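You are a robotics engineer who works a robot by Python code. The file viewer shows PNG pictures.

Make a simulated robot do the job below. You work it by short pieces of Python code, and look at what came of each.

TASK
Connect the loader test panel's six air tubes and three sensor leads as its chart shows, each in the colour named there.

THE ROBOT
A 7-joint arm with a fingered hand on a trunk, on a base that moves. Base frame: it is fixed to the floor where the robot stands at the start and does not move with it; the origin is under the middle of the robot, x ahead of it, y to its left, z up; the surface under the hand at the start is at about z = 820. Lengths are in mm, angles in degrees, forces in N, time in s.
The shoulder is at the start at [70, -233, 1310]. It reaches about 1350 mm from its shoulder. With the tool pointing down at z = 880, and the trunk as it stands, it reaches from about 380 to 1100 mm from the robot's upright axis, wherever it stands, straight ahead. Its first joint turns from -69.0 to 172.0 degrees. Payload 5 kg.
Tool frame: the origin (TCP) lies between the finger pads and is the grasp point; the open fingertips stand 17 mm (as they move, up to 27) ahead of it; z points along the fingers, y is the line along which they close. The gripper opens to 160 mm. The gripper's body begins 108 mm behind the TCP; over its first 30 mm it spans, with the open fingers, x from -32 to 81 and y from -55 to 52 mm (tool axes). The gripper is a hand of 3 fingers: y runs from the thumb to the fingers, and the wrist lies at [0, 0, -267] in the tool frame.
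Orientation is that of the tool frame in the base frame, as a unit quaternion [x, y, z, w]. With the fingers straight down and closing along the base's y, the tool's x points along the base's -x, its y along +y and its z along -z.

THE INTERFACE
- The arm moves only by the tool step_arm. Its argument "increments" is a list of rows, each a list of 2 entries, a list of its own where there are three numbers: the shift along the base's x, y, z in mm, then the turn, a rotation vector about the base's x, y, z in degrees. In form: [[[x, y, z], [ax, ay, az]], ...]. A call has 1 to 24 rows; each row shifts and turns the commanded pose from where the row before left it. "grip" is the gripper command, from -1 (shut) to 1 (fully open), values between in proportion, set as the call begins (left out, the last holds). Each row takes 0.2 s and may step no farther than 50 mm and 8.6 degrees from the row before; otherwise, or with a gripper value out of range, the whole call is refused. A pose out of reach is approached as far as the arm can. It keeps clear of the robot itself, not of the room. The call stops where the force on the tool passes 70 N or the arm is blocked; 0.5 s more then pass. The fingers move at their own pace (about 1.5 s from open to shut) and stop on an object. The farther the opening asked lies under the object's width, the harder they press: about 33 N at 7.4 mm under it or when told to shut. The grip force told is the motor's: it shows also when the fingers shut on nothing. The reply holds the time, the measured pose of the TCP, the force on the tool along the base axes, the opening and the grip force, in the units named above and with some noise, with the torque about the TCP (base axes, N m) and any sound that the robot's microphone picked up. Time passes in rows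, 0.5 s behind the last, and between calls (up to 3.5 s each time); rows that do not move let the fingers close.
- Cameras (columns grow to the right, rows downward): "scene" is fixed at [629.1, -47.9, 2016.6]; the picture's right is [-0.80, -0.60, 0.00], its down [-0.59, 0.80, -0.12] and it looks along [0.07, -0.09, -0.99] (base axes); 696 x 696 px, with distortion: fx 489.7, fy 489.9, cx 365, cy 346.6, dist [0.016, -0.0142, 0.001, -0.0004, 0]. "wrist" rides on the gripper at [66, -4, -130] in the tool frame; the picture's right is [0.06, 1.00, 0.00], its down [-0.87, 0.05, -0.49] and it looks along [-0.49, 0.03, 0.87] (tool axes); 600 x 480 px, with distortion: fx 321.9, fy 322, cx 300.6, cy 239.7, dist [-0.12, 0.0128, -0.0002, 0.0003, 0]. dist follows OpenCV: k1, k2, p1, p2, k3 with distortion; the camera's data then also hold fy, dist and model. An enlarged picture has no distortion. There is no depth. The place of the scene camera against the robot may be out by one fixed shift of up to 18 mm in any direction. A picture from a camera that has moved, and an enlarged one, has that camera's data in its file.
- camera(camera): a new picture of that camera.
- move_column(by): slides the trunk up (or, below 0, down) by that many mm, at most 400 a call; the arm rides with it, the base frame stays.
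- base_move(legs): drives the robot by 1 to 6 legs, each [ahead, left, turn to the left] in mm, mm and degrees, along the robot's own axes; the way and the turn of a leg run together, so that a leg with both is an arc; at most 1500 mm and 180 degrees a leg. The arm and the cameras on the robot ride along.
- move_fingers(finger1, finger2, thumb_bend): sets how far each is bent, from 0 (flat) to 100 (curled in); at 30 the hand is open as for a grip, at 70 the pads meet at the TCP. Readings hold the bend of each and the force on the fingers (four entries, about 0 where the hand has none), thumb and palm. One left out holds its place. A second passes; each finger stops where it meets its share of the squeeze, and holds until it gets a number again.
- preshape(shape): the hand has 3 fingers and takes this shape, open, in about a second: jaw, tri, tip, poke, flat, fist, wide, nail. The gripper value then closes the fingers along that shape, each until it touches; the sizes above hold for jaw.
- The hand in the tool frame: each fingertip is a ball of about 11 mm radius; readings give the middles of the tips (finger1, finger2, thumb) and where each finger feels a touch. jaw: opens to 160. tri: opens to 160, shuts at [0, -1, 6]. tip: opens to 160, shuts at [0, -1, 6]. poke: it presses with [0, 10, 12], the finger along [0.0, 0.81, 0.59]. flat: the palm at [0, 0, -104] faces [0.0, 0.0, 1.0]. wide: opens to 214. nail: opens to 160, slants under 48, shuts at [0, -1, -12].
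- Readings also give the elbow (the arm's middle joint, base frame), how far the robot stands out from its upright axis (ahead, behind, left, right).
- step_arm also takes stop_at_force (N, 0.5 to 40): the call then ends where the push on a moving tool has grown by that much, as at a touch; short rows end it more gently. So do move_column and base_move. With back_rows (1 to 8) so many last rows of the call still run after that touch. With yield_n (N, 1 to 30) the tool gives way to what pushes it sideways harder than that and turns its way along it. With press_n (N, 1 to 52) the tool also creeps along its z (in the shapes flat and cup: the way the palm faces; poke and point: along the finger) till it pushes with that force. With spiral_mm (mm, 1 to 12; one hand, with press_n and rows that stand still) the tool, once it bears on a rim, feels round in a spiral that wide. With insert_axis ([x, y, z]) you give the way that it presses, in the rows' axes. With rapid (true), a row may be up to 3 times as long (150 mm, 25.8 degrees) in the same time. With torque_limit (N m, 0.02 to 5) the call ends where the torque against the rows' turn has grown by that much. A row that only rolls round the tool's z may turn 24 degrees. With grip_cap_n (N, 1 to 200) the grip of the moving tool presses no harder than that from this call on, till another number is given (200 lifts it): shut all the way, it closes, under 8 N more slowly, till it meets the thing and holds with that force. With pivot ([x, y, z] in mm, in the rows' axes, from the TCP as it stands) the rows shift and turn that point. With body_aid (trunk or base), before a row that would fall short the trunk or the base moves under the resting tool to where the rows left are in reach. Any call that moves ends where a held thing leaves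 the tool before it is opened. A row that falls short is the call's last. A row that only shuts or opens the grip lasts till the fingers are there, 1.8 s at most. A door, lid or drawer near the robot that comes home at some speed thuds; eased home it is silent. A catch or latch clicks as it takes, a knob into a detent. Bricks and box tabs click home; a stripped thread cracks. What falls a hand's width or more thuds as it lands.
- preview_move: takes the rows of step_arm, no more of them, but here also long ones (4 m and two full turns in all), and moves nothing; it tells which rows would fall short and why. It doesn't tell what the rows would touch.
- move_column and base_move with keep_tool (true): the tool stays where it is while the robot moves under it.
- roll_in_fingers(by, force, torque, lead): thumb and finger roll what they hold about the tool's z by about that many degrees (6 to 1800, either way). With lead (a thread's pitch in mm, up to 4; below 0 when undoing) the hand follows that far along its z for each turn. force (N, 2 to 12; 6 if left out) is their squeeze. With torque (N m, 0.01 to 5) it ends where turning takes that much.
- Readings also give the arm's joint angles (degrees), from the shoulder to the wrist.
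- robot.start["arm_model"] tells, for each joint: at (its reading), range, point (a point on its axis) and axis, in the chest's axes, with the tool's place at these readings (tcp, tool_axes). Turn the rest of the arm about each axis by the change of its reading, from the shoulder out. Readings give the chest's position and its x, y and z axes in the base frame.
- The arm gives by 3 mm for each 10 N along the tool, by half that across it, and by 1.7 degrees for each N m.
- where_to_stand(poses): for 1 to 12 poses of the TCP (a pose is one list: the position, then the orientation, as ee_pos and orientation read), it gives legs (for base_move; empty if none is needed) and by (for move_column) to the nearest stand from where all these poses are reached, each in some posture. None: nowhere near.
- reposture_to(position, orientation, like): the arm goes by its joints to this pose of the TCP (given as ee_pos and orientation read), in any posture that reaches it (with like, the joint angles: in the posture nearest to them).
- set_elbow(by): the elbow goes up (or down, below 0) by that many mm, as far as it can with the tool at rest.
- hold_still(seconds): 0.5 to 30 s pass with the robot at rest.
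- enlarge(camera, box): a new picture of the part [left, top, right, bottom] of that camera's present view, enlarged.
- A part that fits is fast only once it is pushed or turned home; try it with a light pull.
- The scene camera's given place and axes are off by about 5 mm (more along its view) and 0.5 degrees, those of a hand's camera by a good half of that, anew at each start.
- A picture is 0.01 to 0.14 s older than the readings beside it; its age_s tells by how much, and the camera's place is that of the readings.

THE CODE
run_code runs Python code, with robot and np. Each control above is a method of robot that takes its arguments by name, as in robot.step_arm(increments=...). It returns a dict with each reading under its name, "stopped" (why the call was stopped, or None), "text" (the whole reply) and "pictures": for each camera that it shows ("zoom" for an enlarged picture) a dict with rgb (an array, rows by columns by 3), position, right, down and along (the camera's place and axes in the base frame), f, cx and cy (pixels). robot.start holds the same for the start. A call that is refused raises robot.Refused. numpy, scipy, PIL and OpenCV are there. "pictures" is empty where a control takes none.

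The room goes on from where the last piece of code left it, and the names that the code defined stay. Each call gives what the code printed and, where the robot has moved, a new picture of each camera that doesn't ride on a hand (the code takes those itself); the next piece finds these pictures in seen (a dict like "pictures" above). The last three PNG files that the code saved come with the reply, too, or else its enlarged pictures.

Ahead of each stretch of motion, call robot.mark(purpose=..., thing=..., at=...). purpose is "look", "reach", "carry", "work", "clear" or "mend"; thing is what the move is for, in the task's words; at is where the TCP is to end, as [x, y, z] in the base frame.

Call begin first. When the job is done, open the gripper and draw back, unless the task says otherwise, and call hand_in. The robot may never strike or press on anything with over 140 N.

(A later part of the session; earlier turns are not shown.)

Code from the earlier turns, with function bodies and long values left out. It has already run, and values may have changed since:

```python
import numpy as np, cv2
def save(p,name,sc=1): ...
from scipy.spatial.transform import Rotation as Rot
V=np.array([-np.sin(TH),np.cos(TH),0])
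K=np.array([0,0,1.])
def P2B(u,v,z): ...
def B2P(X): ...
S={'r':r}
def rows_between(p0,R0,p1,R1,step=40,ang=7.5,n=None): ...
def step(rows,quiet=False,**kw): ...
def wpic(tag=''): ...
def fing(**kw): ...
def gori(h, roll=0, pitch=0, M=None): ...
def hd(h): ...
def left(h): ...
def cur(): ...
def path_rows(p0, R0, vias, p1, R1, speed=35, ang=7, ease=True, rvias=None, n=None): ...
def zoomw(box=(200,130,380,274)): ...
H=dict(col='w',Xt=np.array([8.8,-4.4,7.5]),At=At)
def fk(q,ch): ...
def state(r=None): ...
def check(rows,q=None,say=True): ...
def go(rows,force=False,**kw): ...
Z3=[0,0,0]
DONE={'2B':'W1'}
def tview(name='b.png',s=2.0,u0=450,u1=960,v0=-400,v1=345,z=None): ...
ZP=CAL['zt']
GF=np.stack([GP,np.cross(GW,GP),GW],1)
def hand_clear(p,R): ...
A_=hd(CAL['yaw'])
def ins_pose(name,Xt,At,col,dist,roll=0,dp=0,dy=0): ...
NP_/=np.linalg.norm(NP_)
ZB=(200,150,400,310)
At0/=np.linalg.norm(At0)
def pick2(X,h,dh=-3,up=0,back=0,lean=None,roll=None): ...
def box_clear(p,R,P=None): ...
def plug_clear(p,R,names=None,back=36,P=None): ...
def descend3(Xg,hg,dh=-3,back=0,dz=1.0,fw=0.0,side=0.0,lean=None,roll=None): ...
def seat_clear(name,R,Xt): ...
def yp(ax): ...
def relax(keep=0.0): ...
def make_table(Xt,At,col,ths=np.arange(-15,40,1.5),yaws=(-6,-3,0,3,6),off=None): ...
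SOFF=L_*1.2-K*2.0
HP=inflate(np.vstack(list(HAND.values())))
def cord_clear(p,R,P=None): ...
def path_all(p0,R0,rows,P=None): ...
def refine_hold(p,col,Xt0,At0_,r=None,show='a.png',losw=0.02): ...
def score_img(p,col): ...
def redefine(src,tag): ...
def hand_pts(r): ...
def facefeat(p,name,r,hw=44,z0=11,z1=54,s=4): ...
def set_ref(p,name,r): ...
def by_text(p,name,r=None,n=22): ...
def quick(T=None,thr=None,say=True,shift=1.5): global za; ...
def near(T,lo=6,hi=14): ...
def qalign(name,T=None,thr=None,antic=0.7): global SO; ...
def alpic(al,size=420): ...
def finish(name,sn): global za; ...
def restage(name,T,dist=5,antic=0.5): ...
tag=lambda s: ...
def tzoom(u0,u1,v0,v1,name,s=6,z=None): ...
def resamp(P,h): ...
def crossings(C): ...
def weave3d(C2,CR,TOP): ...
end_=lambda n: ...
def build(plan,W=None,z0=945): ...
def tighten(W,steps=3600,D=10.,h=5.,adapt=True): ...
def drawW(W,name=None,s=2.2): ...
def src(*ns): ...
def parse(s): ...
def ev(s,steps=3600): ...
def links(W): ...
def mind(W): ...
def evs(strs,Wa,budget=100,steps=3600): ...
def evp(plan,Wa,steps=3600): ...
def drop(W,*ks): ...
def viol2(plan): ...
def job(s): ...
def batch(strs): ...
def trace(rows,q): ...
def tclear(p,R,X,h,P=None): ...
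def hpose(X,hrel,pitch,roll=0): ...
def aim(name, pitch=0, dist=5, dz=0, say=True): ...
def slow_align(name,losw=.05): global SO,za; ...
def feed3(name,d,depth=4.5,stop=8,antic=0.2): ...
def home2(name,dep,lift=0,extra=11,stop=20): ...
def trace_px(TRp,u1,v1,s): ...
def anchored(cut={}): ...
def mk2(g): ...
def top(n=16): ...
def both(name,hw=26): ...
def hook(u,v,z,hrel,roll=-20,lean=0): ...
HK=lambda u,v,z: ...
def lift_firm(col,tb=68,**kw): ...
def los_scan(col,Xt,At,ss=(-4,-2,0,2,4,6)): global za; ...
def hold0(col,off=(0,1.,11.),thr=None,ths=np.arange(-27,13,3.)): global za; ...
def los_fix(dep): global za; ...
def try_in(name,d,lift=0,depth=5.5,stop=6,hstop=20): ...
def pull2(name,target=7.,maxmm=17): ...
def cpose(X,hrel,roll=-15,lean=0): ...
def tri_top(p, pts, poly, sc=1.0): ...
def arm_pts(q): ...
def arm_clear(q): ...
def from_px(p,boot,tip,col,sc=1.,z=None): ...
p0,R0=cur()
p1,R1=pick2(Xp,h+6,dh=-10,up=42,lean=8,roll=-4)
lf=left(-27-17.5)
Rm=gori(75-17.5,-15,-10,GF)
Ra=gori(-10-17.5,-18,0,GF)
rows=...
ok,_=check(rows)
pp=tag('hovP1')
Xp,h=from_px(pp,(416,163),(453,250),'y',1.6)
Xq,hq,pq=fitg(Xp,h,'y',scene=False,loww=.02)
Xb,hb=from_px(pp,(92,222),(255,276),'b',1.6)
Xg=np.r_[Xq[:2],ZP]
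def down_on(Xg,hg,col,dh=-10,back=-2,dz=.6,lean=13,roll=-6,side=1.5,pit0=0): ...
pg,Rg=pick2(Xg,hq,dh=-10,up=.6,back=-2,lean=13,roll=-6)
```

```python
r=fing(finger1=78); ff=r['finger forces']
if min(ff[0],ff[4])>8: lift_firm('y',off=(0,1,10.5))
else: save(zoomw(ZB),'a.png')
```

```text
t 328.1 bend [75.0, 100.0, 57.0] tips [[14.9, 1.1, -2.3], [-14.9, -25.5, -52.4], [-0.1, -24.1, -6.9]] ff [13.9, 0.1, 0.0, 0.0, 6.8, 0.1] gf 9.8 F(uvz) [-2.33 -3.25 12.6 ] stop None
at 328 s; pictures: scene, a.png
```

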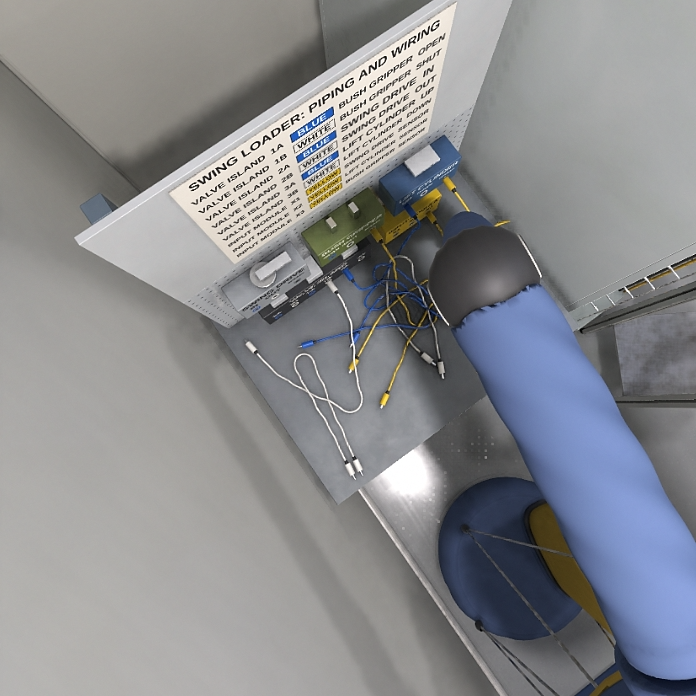

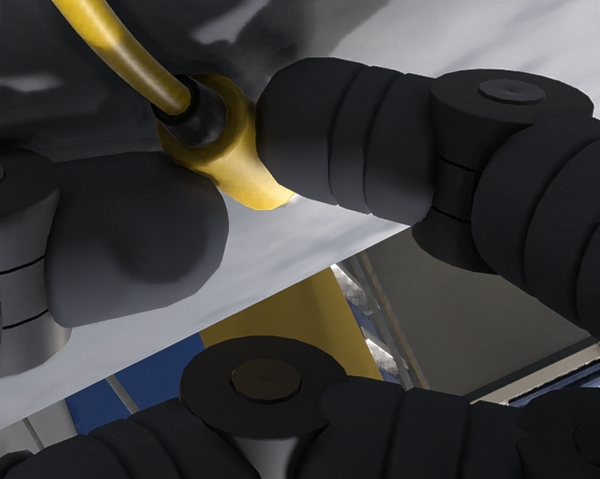

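```python
r=step([[(K*2.5).tolist(),Z3]],quiet=True); print(r['finger forces'],r['fingertips'],r['contact_force']); lift_firm('y',off=(0,1,10.5))
```

```text
[13.6, 0.0, 0.0, 0.0, 8.7, 0.1] [[15.8, 1.6, -0.5], [-14.9, -25.5, -52.4], [0.1, -22.3, -5.6]] [-0.9, -1.5, 6.2]
lifted ff [11.5, 0.0, 0.1, 0.0, 12.1, 0.1] [[15.8, 4.1, 0.8], [-14.9, -25.5, -52.4], [-0.3, -19.9, -1.3]]
t 331.1 bend [73.0, 100.0, 66.0] tips [[14.1, 5.7, 1.1], [-14.9, -25.5, -52.4], [-0.4, -15.9, -0.5]] ff [18.4, 0.0, 0.1, 0.0, 18.8, 0.0] gf 18.8 F(uvz) [ 0.03 -0.1  -0.6 ] stop None
first guess [ 8.56 -4.53 11.79] [-9.  0.] -0.26
hold [10.22 -4.48  7.88] [-0.61  0.34  0.71] cost -0.249 x [ 0.1 -0.1 -4.3 -0.2 -2.7] | behind 3.6 off axis 7.5 R [12.3 17.4] yaw,pitch [-3.9  2.7]
los costs [-0.25 -0.25 -0.26 -0.26 -0.24 -0.23] -> 1.2
hold [ 9.73 -4.69  9.01] [-0.62  0.33  0.72] behind 4.6 off axis 7.9 yaw,pitch [-3.3  2.6]
at 331 s; pictures: scene, a.png
```

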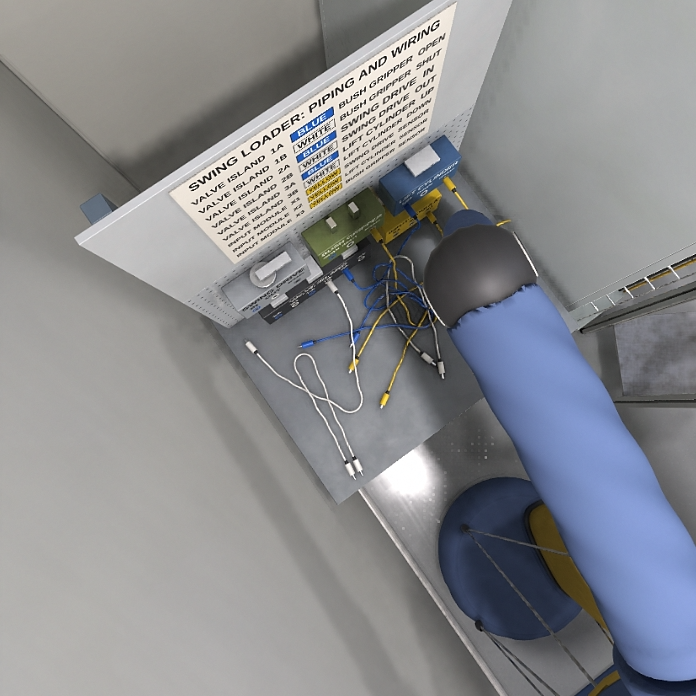

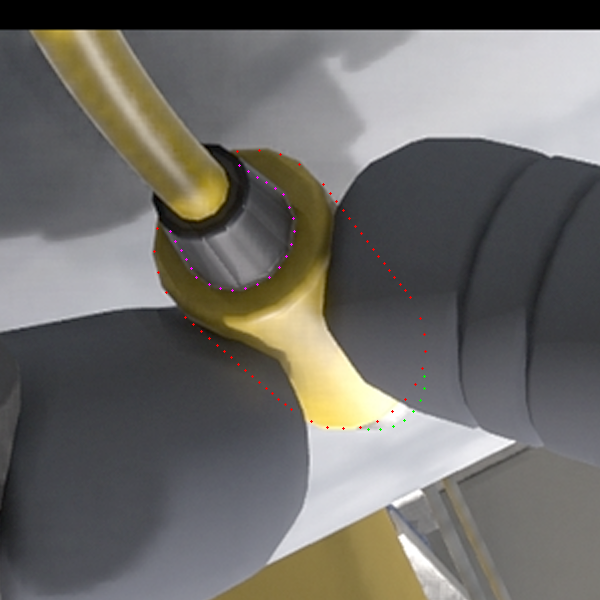

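```python
za=zoomw(ZB); X,ax=refine_hold(za,'y',np.array([8.97,-4.63,10.85]),H['At'],losw=3,show=None); TB=make_table(H['Xt'],H['At'],'y',ths=np.arange(-12,40,1.5))
p0,R0=cur(); At=Rot.from_rotvec(-NP_*np.radians(4)).apply(H['At']); pb,Rb=ins_pose('X2',H['Xt'],At,'y',8,-17,0,0); pb=pb+SOFF-K*.5
ps=pb+A_*18; print('seat',seat_clear('X2',Rb,H['Xt']),plug_clear(ps,Rb,P=HP),cord_clear(ps,Rb,HP),box_clear(ps-A_*4,Rb))
_,Rm=hpose(P2B(600,-110,915),90,-8,-15); _,Rn=hpose(P2B(600,-110,915),20,-4,-17)
rows=path_rows(p0,R0,[p0+K*30+V*25,P2B(585,-135,915),P2B(640,-105,925),P2B(720,-160,925),P2B(805,-200,905)],pb,Rb,speed=42,ang=8.4,rvias=[(.38,Rm),(.62,Rn),(.82,Rb)]); q2=trace(rows,None); path_all(p0,R0,rows,HP); ok,_=check(rows)
```

```text
hold [ 8.97 -4.83 10.85] [-0.62  0.32  0.71] cost -0.249 x [-0.2 -0.  -0.  -0.6  0.1] | behind 6.3 off axis 8.7 R [13.6 17.5] yaw,pitch [-2.7  2.7]
seat 9.3 {'X3': (8.1, 'thd'), 'UP': (24.8, 'palm')} {'X3': (12, 'thd'), 'UP': (4, 'palm'), 'W3': (14, 'f1m')} (5.7, 'f1d')
     [-37.  95. -78.  81.  17.  59. -67.] 29 78 [ 653.  -39. 1497.]
     [-32.  94. -96.  81.  59.  50. -25.] 25 21 [ 651.  -55. 1493.]
     [ -32.   95. -101.   89.   73.   32.   -7.] 11 -1 [ 651.  -52. 1505.]
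     [ -31.   96. -103.   99.   79.   14.    5.] 5 -6 [ 651.  -50. 1512.]
     [ -27.   97. -106.  105.   81.   -4.   18.] 3 14 [ 651.  -47. 1524.]
     [ -25.   97. -106.  111.   80.  -21.   31.] 4 36 [ 651.  -46. 1527.]
     [ -23.   99. -104.  114.   73.  -38.   51.] 11 66 [ 651.  -41. 1541.]
     [-19. 104. -98. 109.  38. -45.  93.] 35 128 [ 648.  -24. 1585.]
     [-17. 103. -94.  98.  23. -37. 105.] 44 132 [ 649.  -29. 1575.]
     [-17. 103. -94.  98.  23. -37. 105.] 44 132 [ 649.  -29. 1575.]
0 [ 588. -252.  858.] box (99, None) wall 80 tab 17 {} {}
1 [ 588. -242.  871.] box (99, None) wall 80 tab 31 {} {}
2 [ 588. -231.  881.] box (99, None) wall 74 tab 42 {} {}
3 [ 587. -216.  888.] box (99, None) wall 71 tab 50 {} {}
4 [ 585. -198.  895.] box (99, None) wall 73 tab 57 {} {}
5 [ 582. -180.  901.] box (99, None) wall 79 tab 63 {} {}
6 [ 581. -162.  906.] box (99, None) wall 87 tab 68 {} {}
7 [ 581. -147.  910.] box (99, None) wall 95 tab 72 {} {}
8 [ 584. -137.  914.] box (99, None) wall 103 tab 76 {} {}
9 [ 592. -129.  918.] box (99, None) wall 106 tab 79 {} {}
10 [ 606. -120.  921.] box (99, None) wall 115 tab 82 {} {}
11 [ 622. -112.  924.] box (99, None) wall 126 tab 85 {} {}
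12 [ 636. -107.  925.] box (99, None) wall 137 tab 86 {} {}
13 [ 646. -104.  925.] box (99, None) wall 141 tab 86 {} {}
14 [ 657. -107.  925.] box (99, None) wall 143 tab 86 {} {}
15 [ 668. -114.  925.] box (99, None) wall 143 tab 86 {} {}
16 [ 679. -124.  925.] box (99, None) wall 144 tab 85 {} {}
17 [ 691. -136.  925.] box (99, None) wall 146 tab 85 {} {}
18 [ 703. -147.  925.] box (99, None) wall 148 tab 85 {} {}
19 [ 715. -157.  925.] box (99, None) wall 149 tab 85 {} {}
20 [ 750. -178.  921.] box (99, None) wall 134 tab 81 {} {}
21 [ 786. -196.  911.] box (99, None) wall 122 tab 71 {} {}
22 [ 825. -201.  900.] box (82.0, 'f2m') wall 120 tab 60 {} {}
23 [ 865. -197.  890.] box (40.6, 'f2m') wall 124 tab 50 {'X3': (23.3, 'thtip')} {'X3': (25, 'thtip'), 'UP': (16, 'f1m'), 'W3': (17, 'f1d')}
24 [ 881. -193.  886.] box (24.6, 'f2m') wall 128 tab 46 {'X3': (15.8, 'thd')} {'X3': (19, 'thmid'), 'UP': (6, 'palm'), 'W3': (13, 'f1m')}
sim: rows 25 margin 3 clear -6 ok True end [-17. 103. -94.  98.  23. -37. 105.] elbow [ 649.  -29. 1575.]
at 331 s; pictures: 853_zoom.png
```

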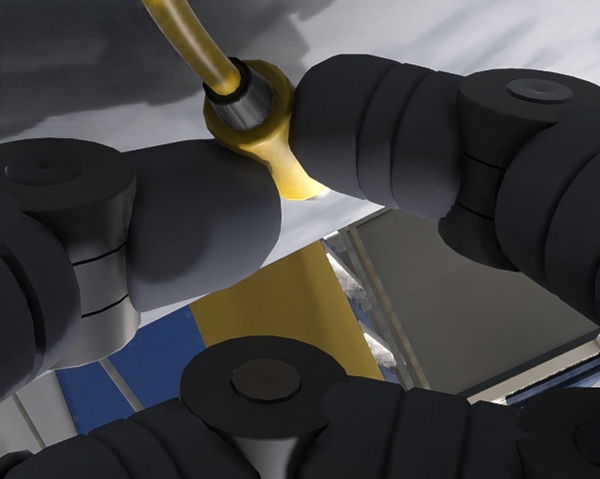

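```python
_,Rl=hpose(p0,155,-8,-10); _,Rm=hpose(p0,90,-22,-15); _,Rn=hpose(p0,25,-12,-17)
rows=path_rows(p0,R0,[p0+K*28+V*25,P2B(590,-125,915),P2B(645,-100,925),P2B(720,-160,925),P2B(805,-200,905)],pb,Rb,speed=42,ang=8.4,rvias=[(.22,Rl),(.42,Rm),(.60,Rn),(.82,Rb)]); q2=trace(rows,None); ok,_=check(rows)
if ok:
    robot.mark(purpose='carry',thing='yellow sensor lead to X2',at=pb.round().tolist())
    r=go(rows); state(); d=qalign('X2',TB); zs=both('X2')
```

```text
[-37.  96. -79.  82.  17.  58. -67.] 29 81 [ 654.  -32. 1507.]
     [-29. 102. -93.  92.  46.  43. -37.] 37 92 [ 652.  -18. 1559.]
     [ -25.  103. -100.   99.   55.   29.  -17.] 29 75 [ 649.  -20. 1577.]
     [ -22.  105. -104.  105.   58.   14.   -0.] 26 73 [ 646.  -19. 1595.]
     [ -19.  106. -105.  110.   58.   -1.   17.] 26 90 [ 643.  -19. 1612.]
     [ -16.  105. -108.  113.   60.  -15.   34.] 24 87 [ 644.  -30. 1602.]
     [ -14.  105. -109.  115.   58.  -29.   53.] 26 93 [ 644.  -36. 1598.]
     [ -12.  105. -106.  112.   44.  -41.   81.] 32 113 [ 643.  -40. 1598.]
     [  -8.  103. -102.  100.   24.  -38.  102.] 44 147 [ 645.  -47. 1584.]
     [  -7.  103. -101.   98.   22.  -37.  103.] 44 132 [ 645.  -47. 1580.]
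sim: rows 26 margin 24 clear 70 ok True end [  -7.  103. -101.   98.   22.  -37.  103.] elbow [ 645.  -47. 1580.]
sim: rows 26 margin 24 clear 70 ok True end [  -7.  103. -101.   98.   22.  -37.  103.] elbow [ 645.  -47. 1580.]
t 337.3 P [ 881.44 -194.34  885.5 ] F(uvz) [-0.41  0.29 -1.  ] M [0.0, 0.0, -0.04] open 11.6 gf 18.1 J [-8.3, 102.7, -100.6, 98.0, 23.1, -36.9, 103.2] stop: None
J [-8.3, 102.7, -100.6, 98.0, 23.1, -36.9, 103.2] elbow [ 639.  -37. 1584.] cl 133 P [ 881.44 -194.34  885.5 ] base [-137.3, 61.5, 63.1] ff [17.6, 0.1, 0.1, 0.0, 18.5, 0.0] stop None []
quick: Xt [ 9.28 -5.08 10.86] th [4.5 0. ] cost -0.39 yaw,pitch [-0.   0.4]
socket by text 0.7 off [ 0.   -0.26  0.69] socket-tip [ 8.47 -0.    2.91]
at 338 s; pictures: scene, a.png
```

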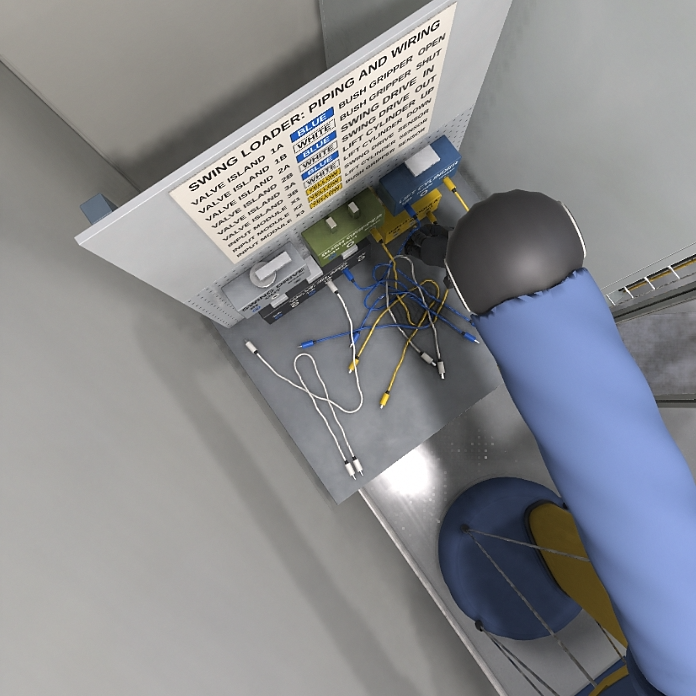

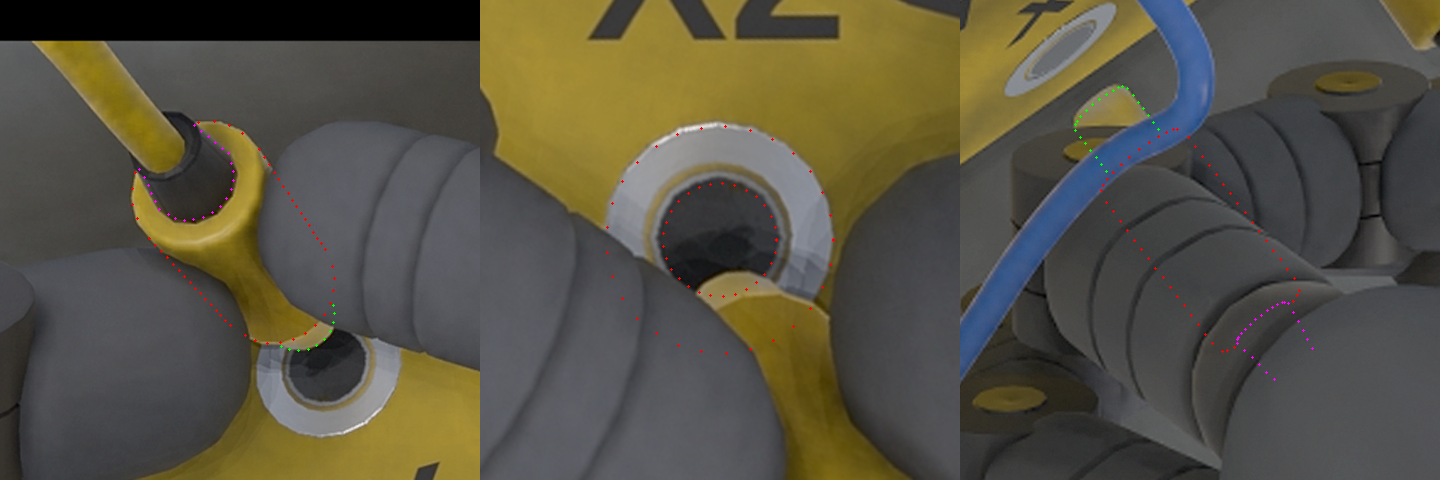

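```python
def near(T,lo=4,hi=6):
    th=T['last'][0][0] if 'last' in T else None
    return (-12,30) if th is None else (th-lo,th+hi)
def plug_in(name,T,tries=2,hstop=21):
    for k in range(tries):
        d=qalign(name,T,antic=0); yaw,pit=yp(H['ax'])
        if k==0: S['al0']=S['al']
        if min(S['r']['finger forces'][0],S['r']['finger forces'][4])<4 or not S['sure'] or np.linalg.norm(d-A_*(d@A_))>7 or abs(pit)>7 or abs(yaw)>5 or d@A_<1.5: print('not fed'); return None
        dep,F,r=feed3(name,d,depth=5,stop=7,antic=0.15); S['dep']=dep
        if dep>2.0: return home2(name,dep-1,lift=np.radians(pit)*22,stop=hstop)
        relax(); qalign(name,T,antic=0); return None
robot.mark(purpose='work',thing='yellow sensor lead into X2',at=(cur()[0]+A_*18).round().tolist())
sn=plug_in('X2',TB); finish('X2',sn)
```

```text
quick: Xt [ 9.29 -5.04 10.86] th [ 4.5 -0. ] cost -0.39 yaw,pitch [-0.   0.4]
socket by text 0.71 off [ 0.    0.73 -1.26] socket-tip [7.7  0.44 3.04]
t 341.0 P [ 890.11 -193.91  888.1 ] F(uvz) [-3.4  -0.86 -0.3 ] M [-0.02, 0.05, -0.04] open 11.6 gf 18.5 J [-8.1, 102.9, -100.2, 97.0, 22.1, -35.6, 103.9] stop: None
   fed [9.4 0.6 2.9] pin depth by hand 1.7 F 3.4 ff [17.1, 0.0, 0.0, 0.1, 19.4, 0.0] []
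t 341.8 P [ 889.92 -193.97  888.  ] F(uvz) [-0.11 -0.66  0.3 ] M [-0.02, 0.0, 0.02] open 11.6 gf 18.6 J [-8.1, 102.9, -100.3, 97.0, 22.3, -35.9, 103.8] stop: None
quick: Xt [ 9.32 -4.88 10.77] th [6.5  0.38] cost -0.36 yaw,pitch [0.2 2.3]
socket by text 0.71 off [ 0.    0.01 -1.23] socket-tip [-2.46 -0.99 -0.66]
snap None
J [-8.1, 102.9, -100.3, 97.0, 22.3, -35.9, 103.8] elbow [ 638.  -35. 1582.] cl 122 P [ 889.92 -193.97  888.  ] base [-137.3, 61.5, 63.1] ff [17.4, 0.0, 0.0, 0.0, 19.1, 0.1] stop None []
at 342 s; pictures: scene, a.png
```

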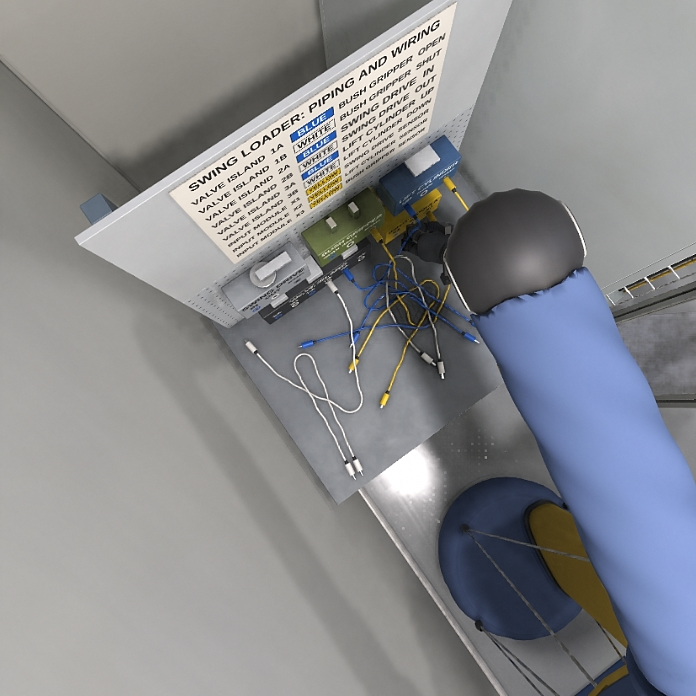

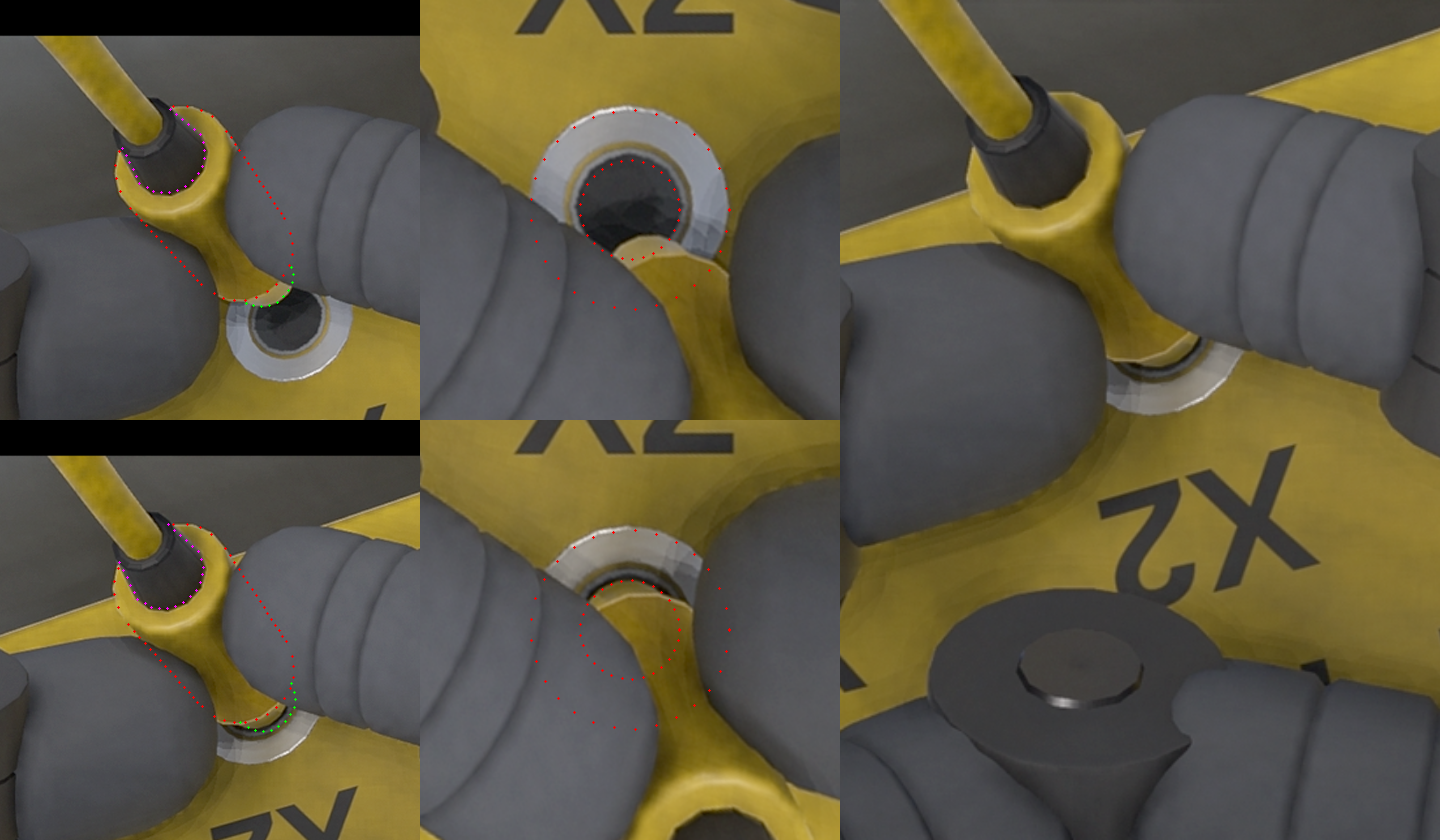

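```python
def plug_in(name,T,hstop=21):
    d=qalign(name,T,antic=0); yaw,pit=yp(H['ax']); S['al0']=S['al']
    if min(S['r']['finger forces'][0],S['r']['finger forces'][4])<4 or not S['sure'] or np.linalg.norm(d-A_*(d@A_))>7 or abs(pit)>7 or abs(yaw)>5 or d@A_<1.5: print('not fed'); return None
    dep,F,r=feed3(name,d,depth=5,stop=7,antic=0.15); S['dep']=dep
    d=qalign(name,T,antic=0)
    if max(dep,-d@A_)>1.8 and dep>1.0 and np.linalg.norm(d-A_*(d@A_))<2.0: return home2(name,min(dep,3)-1,lift=np.radians(pit)*22,stop=hstop)
    relax(); return None
sn=home2('X2',0.5,lift=0.3,extra=12,stop=21); finish('X2',sn)
```

```text
t 344.5 P [ 900.7  -193.93  888.5 ] F(uvz) [-1.65 -0.42  1.6 ] M [0.01, -0.01, 0.05] open 11.6 gf 19.6 J [-7.9, 103.0, -99.9, 95.7, 20.9, -33.9, 104.6] stop: stopped in row 10: the force on the tool changed by as much as was asked; the commanded pose now lies on the row's line, as far along as the tool got
   pushed [10.2  0.8  0.5] ['heard: snap'] ff [19.0, 0.0, 0.1, 0.1, 22.1, 0.0] [14.6, 5.0, 0.3] [-0.1, -15.5, -0.5]
snap True
pull 5.0 mm -> 7.6 N [] ff [15.8, 0.0, 0.0, 0.1, 19.8, 0.1] None
J [-8.1, 102.8, -100.2, 96.2, 22.2, -35.4, 103.6] elbow [ 642.  -39. 1586.] cl 116 P [ 900.32 -194.37  888.7 ] base [-137.3, 61.5, 63.1] ff [15.8, 0.0, 0.0, 0.1, 19.8, 0.1] stop None []
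at 346 s; pictures: scene, c.png, a.png
```

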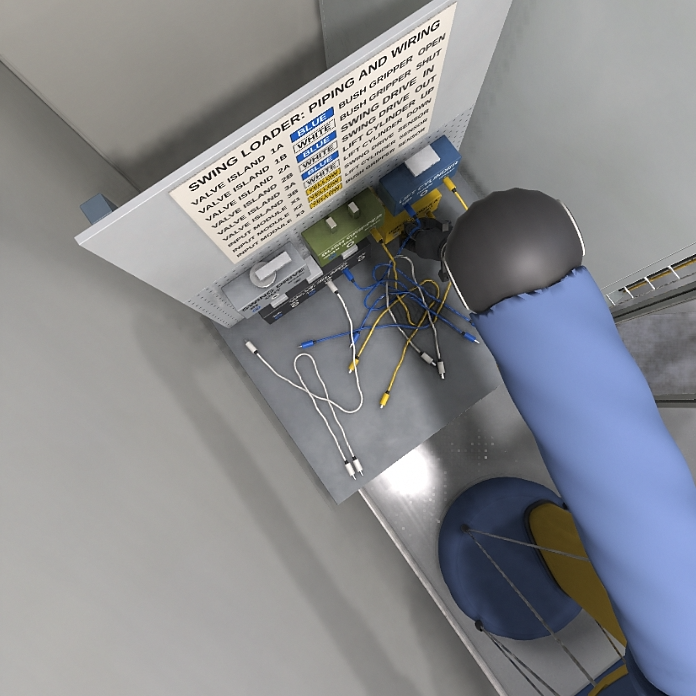

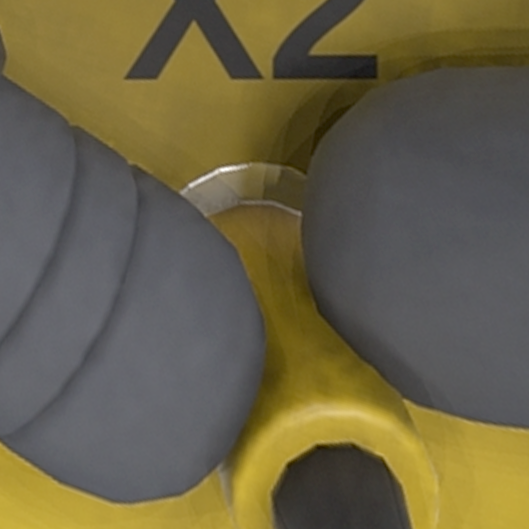

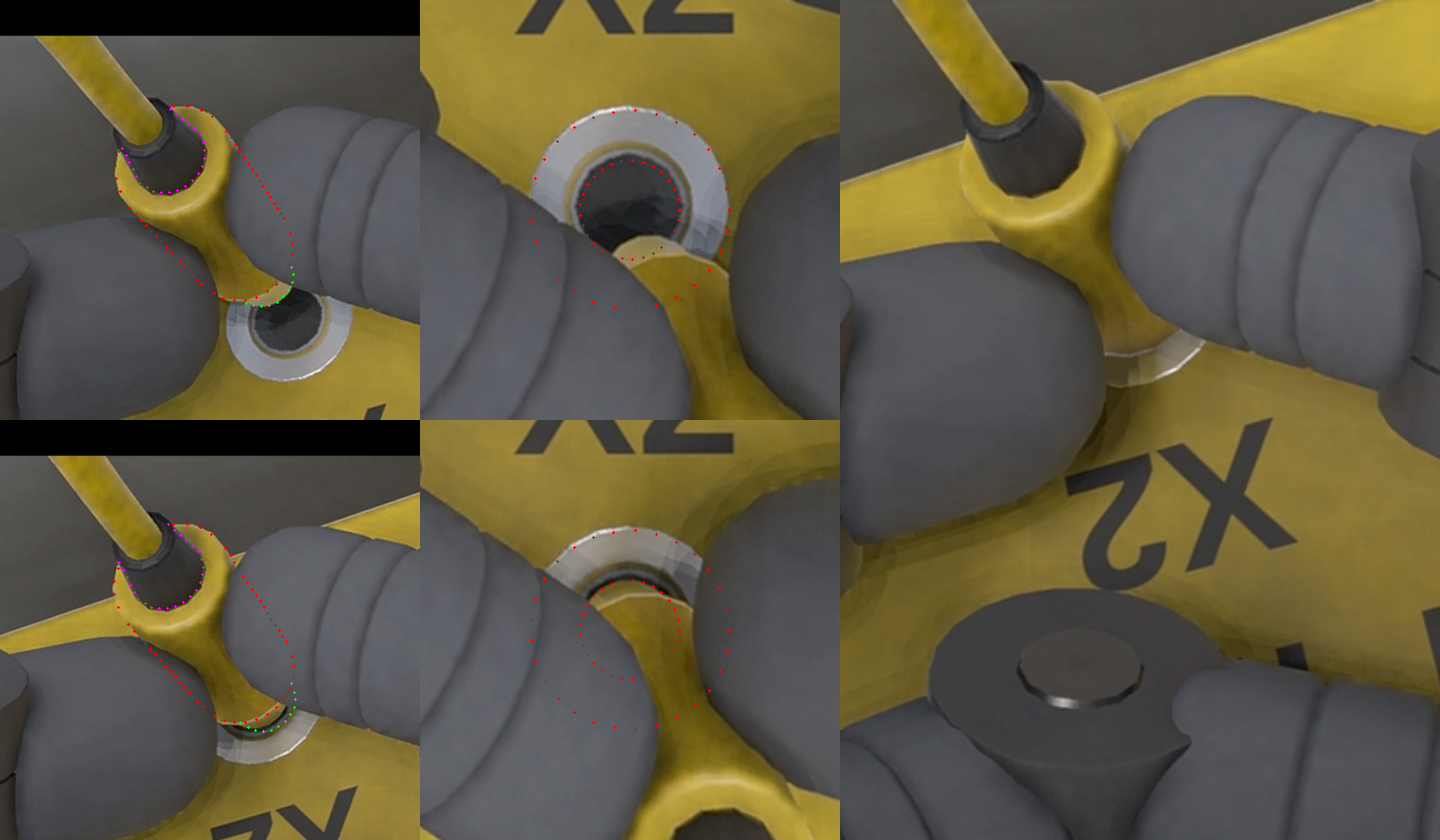

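```python
DONE['X2']='Y1'; robot.mark(purpose='clear',thing='yellow sensor lead at X2',at=(cur()[0]-A_*60+K*25).round().tolist()); r=fing(finger1=65,thumb_bend=61)
tview('b.png')
for roll in (-8,-12,-15,-18,-22):
    o=[]
    for lean in (4,12):
        At=Rot.from_rotvec(NP_*np.radians(lean)).apply(At0); pb,Rb=ins_pose('1B',np.array([7.5,-3,12]),At,'w',-12,roll,0,0)
        o.append((plug_clear(pb,Rb,['1A','2A'],P=HP),plug_clear(pb-A_*4,Rb,['1A','2A'])))
    print(roll,o)
```

```text
t 346.8 bend [65.0, 100.0, 62.0] tips [[14.7, 21.2, 6.4], [-14.9, -25.5, -52.4], [0.1, -20.6, -2.2]] ff [0.0, 0.0, 0.0, 0.0, 0.0, 0.0] gf 0.0 F(uvz) [ 0.06 -0.19  0.1 ] stop None
-8 [({'1A': (11.4, 'f1d'), '2A': (5.1, 'thd')}, {'1A': (7.1, 'f1tip'), '2A': (6.5, 'thmid')}), ({'1A': (10.0, 'f1d'), '2A': (2.6, 'thmid')}, {'1A': (7.0, 'f1d'), '2A': (5.2, 'thmid')})]
-12 [({'1A': (8.6, 'f1d'), '2A': (7.7, 'thd')}, {'1A': (4.6, 'f1d'), '2A': (9.4, 'thmid')}), ({'1A': (7.3, 'f1d'), '2A': (5.4, 'thmid')}, {'1A': (3.8, 'f1d'), '2A': (7.4, 'thmid')})]
-15 [({'1A': (6.6, 'f1d'), '2A': (9.8, 'thd')}, {'1A': (2.2, 'f1d'), '2A': (11.1, 'thmid')}), ({'1A': (5.4, 'f1d'), '2A': (7.2, 'thd')}, {'1A': (1.4, 'f1d'), '2A': (9.4, 'thmid')})]
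-18 [({'1A': (4.6, 'f1d'), '2A': (11.8, 'thmid')}, {'1A': (-0.3, 'f1d'), '2A': (12.8, 'thmid')}), ({'1A': (3.2, 'f1d'), '2A': (9.1, 'thd')}, {'1A': (-1.0, 'f1d'), '2A': (10.8, 'thmid')})]
-22 [({'1A': (1.6, 'f1d'), '2A': (14.4, 'thmid')}, {'1A': (-3.5, 'f1d'), '2A': (15.3, 'thmid')}), ({'1A': (0.4, 'f1d'), '2A': (11.6, 'thmid')}, {'1A': (-4.0, 'f1d'), '2A': (12.9, 'thmid')})]
at 347 s; pictures: scene, b.png
```

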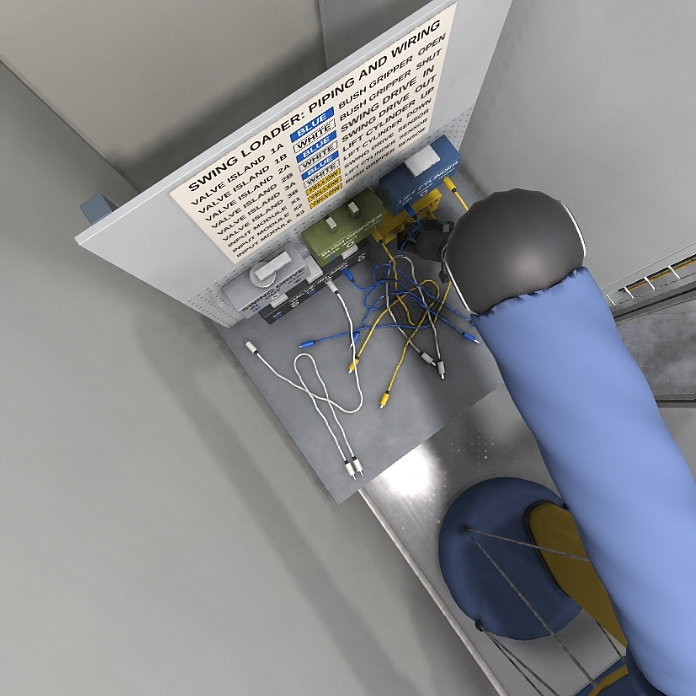

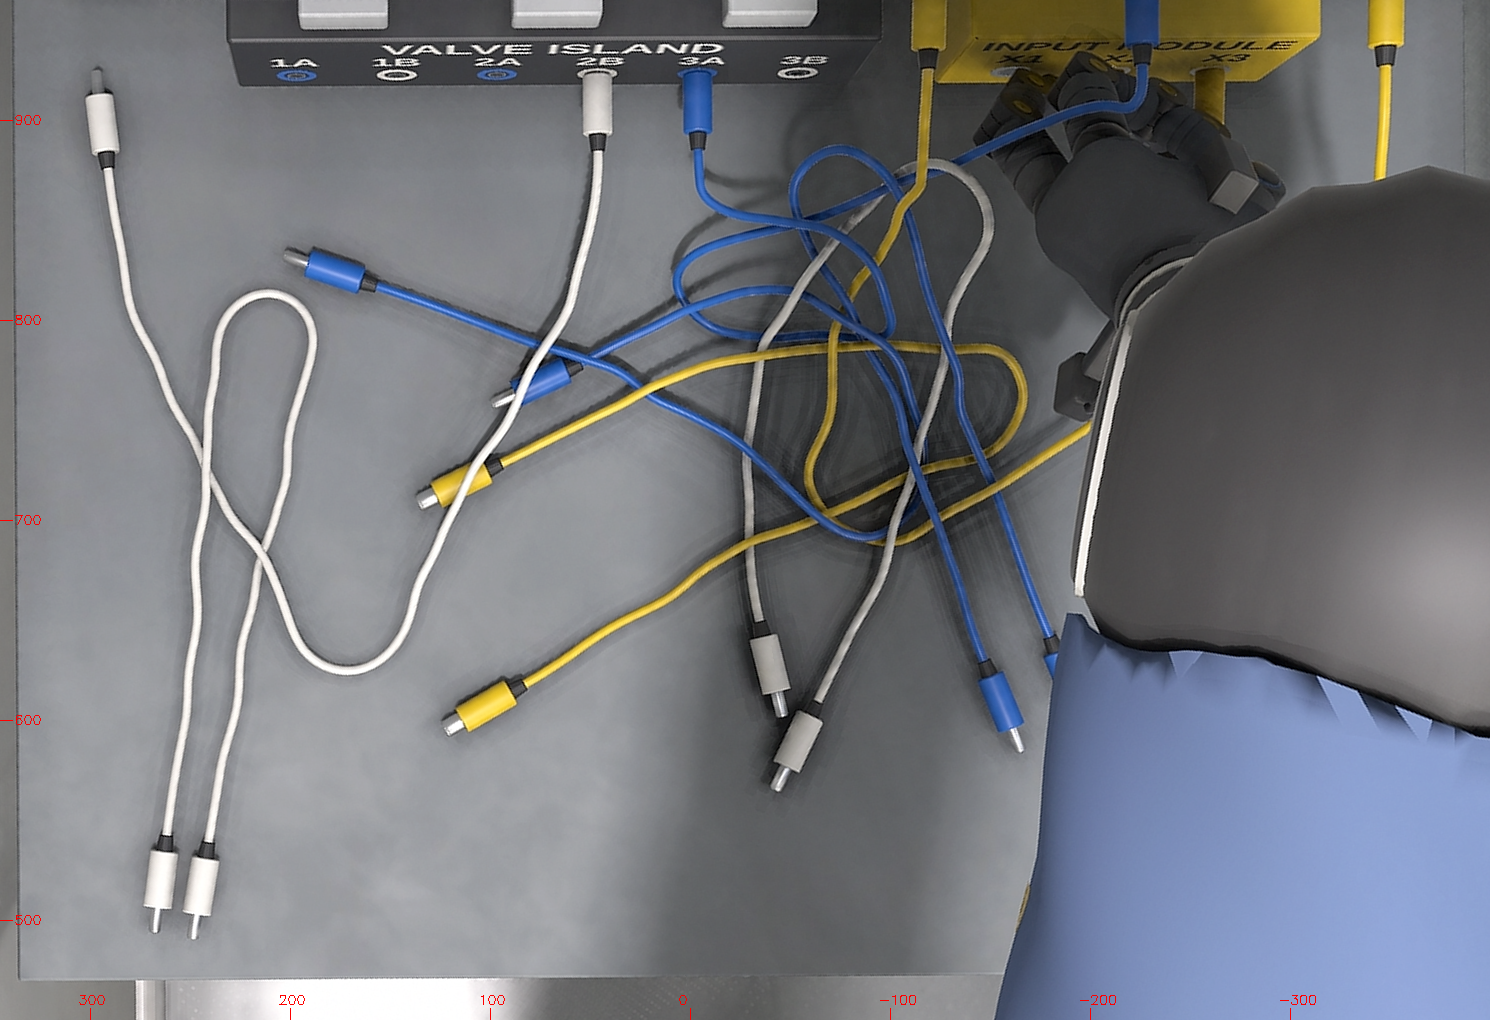

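```python
import inspect
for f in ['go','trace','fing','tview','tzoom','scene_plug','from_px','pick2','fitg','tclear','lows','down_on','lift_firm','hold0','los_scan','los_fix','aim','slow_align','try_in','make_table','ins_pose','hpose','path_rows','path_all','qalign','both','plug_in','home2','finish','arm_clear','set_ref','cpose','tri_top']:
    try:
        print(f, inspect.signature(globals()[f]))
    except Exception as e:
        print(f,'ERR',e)
print(DONE.keys())
tview('b.png')
```

```text
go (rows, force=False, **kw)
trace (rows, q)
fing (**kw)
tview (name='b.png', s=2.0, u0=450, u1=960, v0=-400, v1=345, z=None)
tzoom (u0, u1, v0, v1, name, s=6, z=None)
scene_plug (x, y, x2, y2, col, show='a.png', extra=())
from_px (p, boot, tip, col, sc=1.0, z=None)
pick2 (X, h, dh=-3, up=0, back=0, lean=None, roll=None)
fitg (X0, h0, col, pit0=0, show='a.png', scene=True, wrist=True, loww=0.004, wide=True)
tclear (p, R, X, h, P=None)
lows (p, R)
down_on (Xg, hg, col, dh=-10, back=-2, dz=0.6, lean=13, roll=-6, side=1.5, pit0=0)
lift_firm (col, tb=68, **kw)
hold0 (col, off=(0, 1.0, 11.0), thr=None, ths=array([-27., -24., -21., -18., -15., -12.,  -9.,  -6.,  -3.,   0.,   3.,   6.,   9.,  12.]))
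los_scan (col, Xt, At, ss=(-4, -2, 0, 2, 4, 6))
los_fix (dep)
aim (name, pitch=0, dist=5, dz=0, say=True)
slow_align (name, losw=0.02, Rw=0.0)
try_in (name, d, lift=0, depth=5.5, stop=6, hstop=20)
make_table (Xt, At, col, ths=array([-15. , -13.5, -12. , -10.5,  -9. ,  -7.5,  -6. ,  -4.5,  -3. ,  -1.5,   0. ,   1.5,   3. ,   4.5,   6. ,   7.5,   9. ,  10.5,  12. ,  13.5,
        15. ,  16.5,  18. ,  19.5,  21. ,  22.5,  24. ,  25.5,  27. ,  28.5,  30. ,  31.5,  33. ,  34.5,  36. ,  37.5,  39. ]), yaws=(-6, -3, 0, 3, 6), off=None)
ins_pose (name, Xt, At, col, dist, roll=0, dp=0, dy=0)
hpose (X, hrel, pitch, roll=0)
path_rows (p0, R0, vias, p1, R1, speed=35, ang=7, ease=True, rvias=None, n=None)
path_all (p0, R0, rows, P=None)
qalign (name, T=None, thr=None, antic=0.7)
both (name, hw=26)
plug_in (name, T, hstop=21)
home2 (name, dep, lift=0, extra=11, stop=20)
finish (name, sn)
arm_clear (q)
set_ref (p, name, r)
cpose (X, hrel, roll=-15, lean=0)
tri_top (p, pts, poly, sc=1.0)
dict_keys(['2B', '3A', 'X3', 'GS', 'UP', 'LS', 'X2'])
at 347 s; pictures: b.png
```

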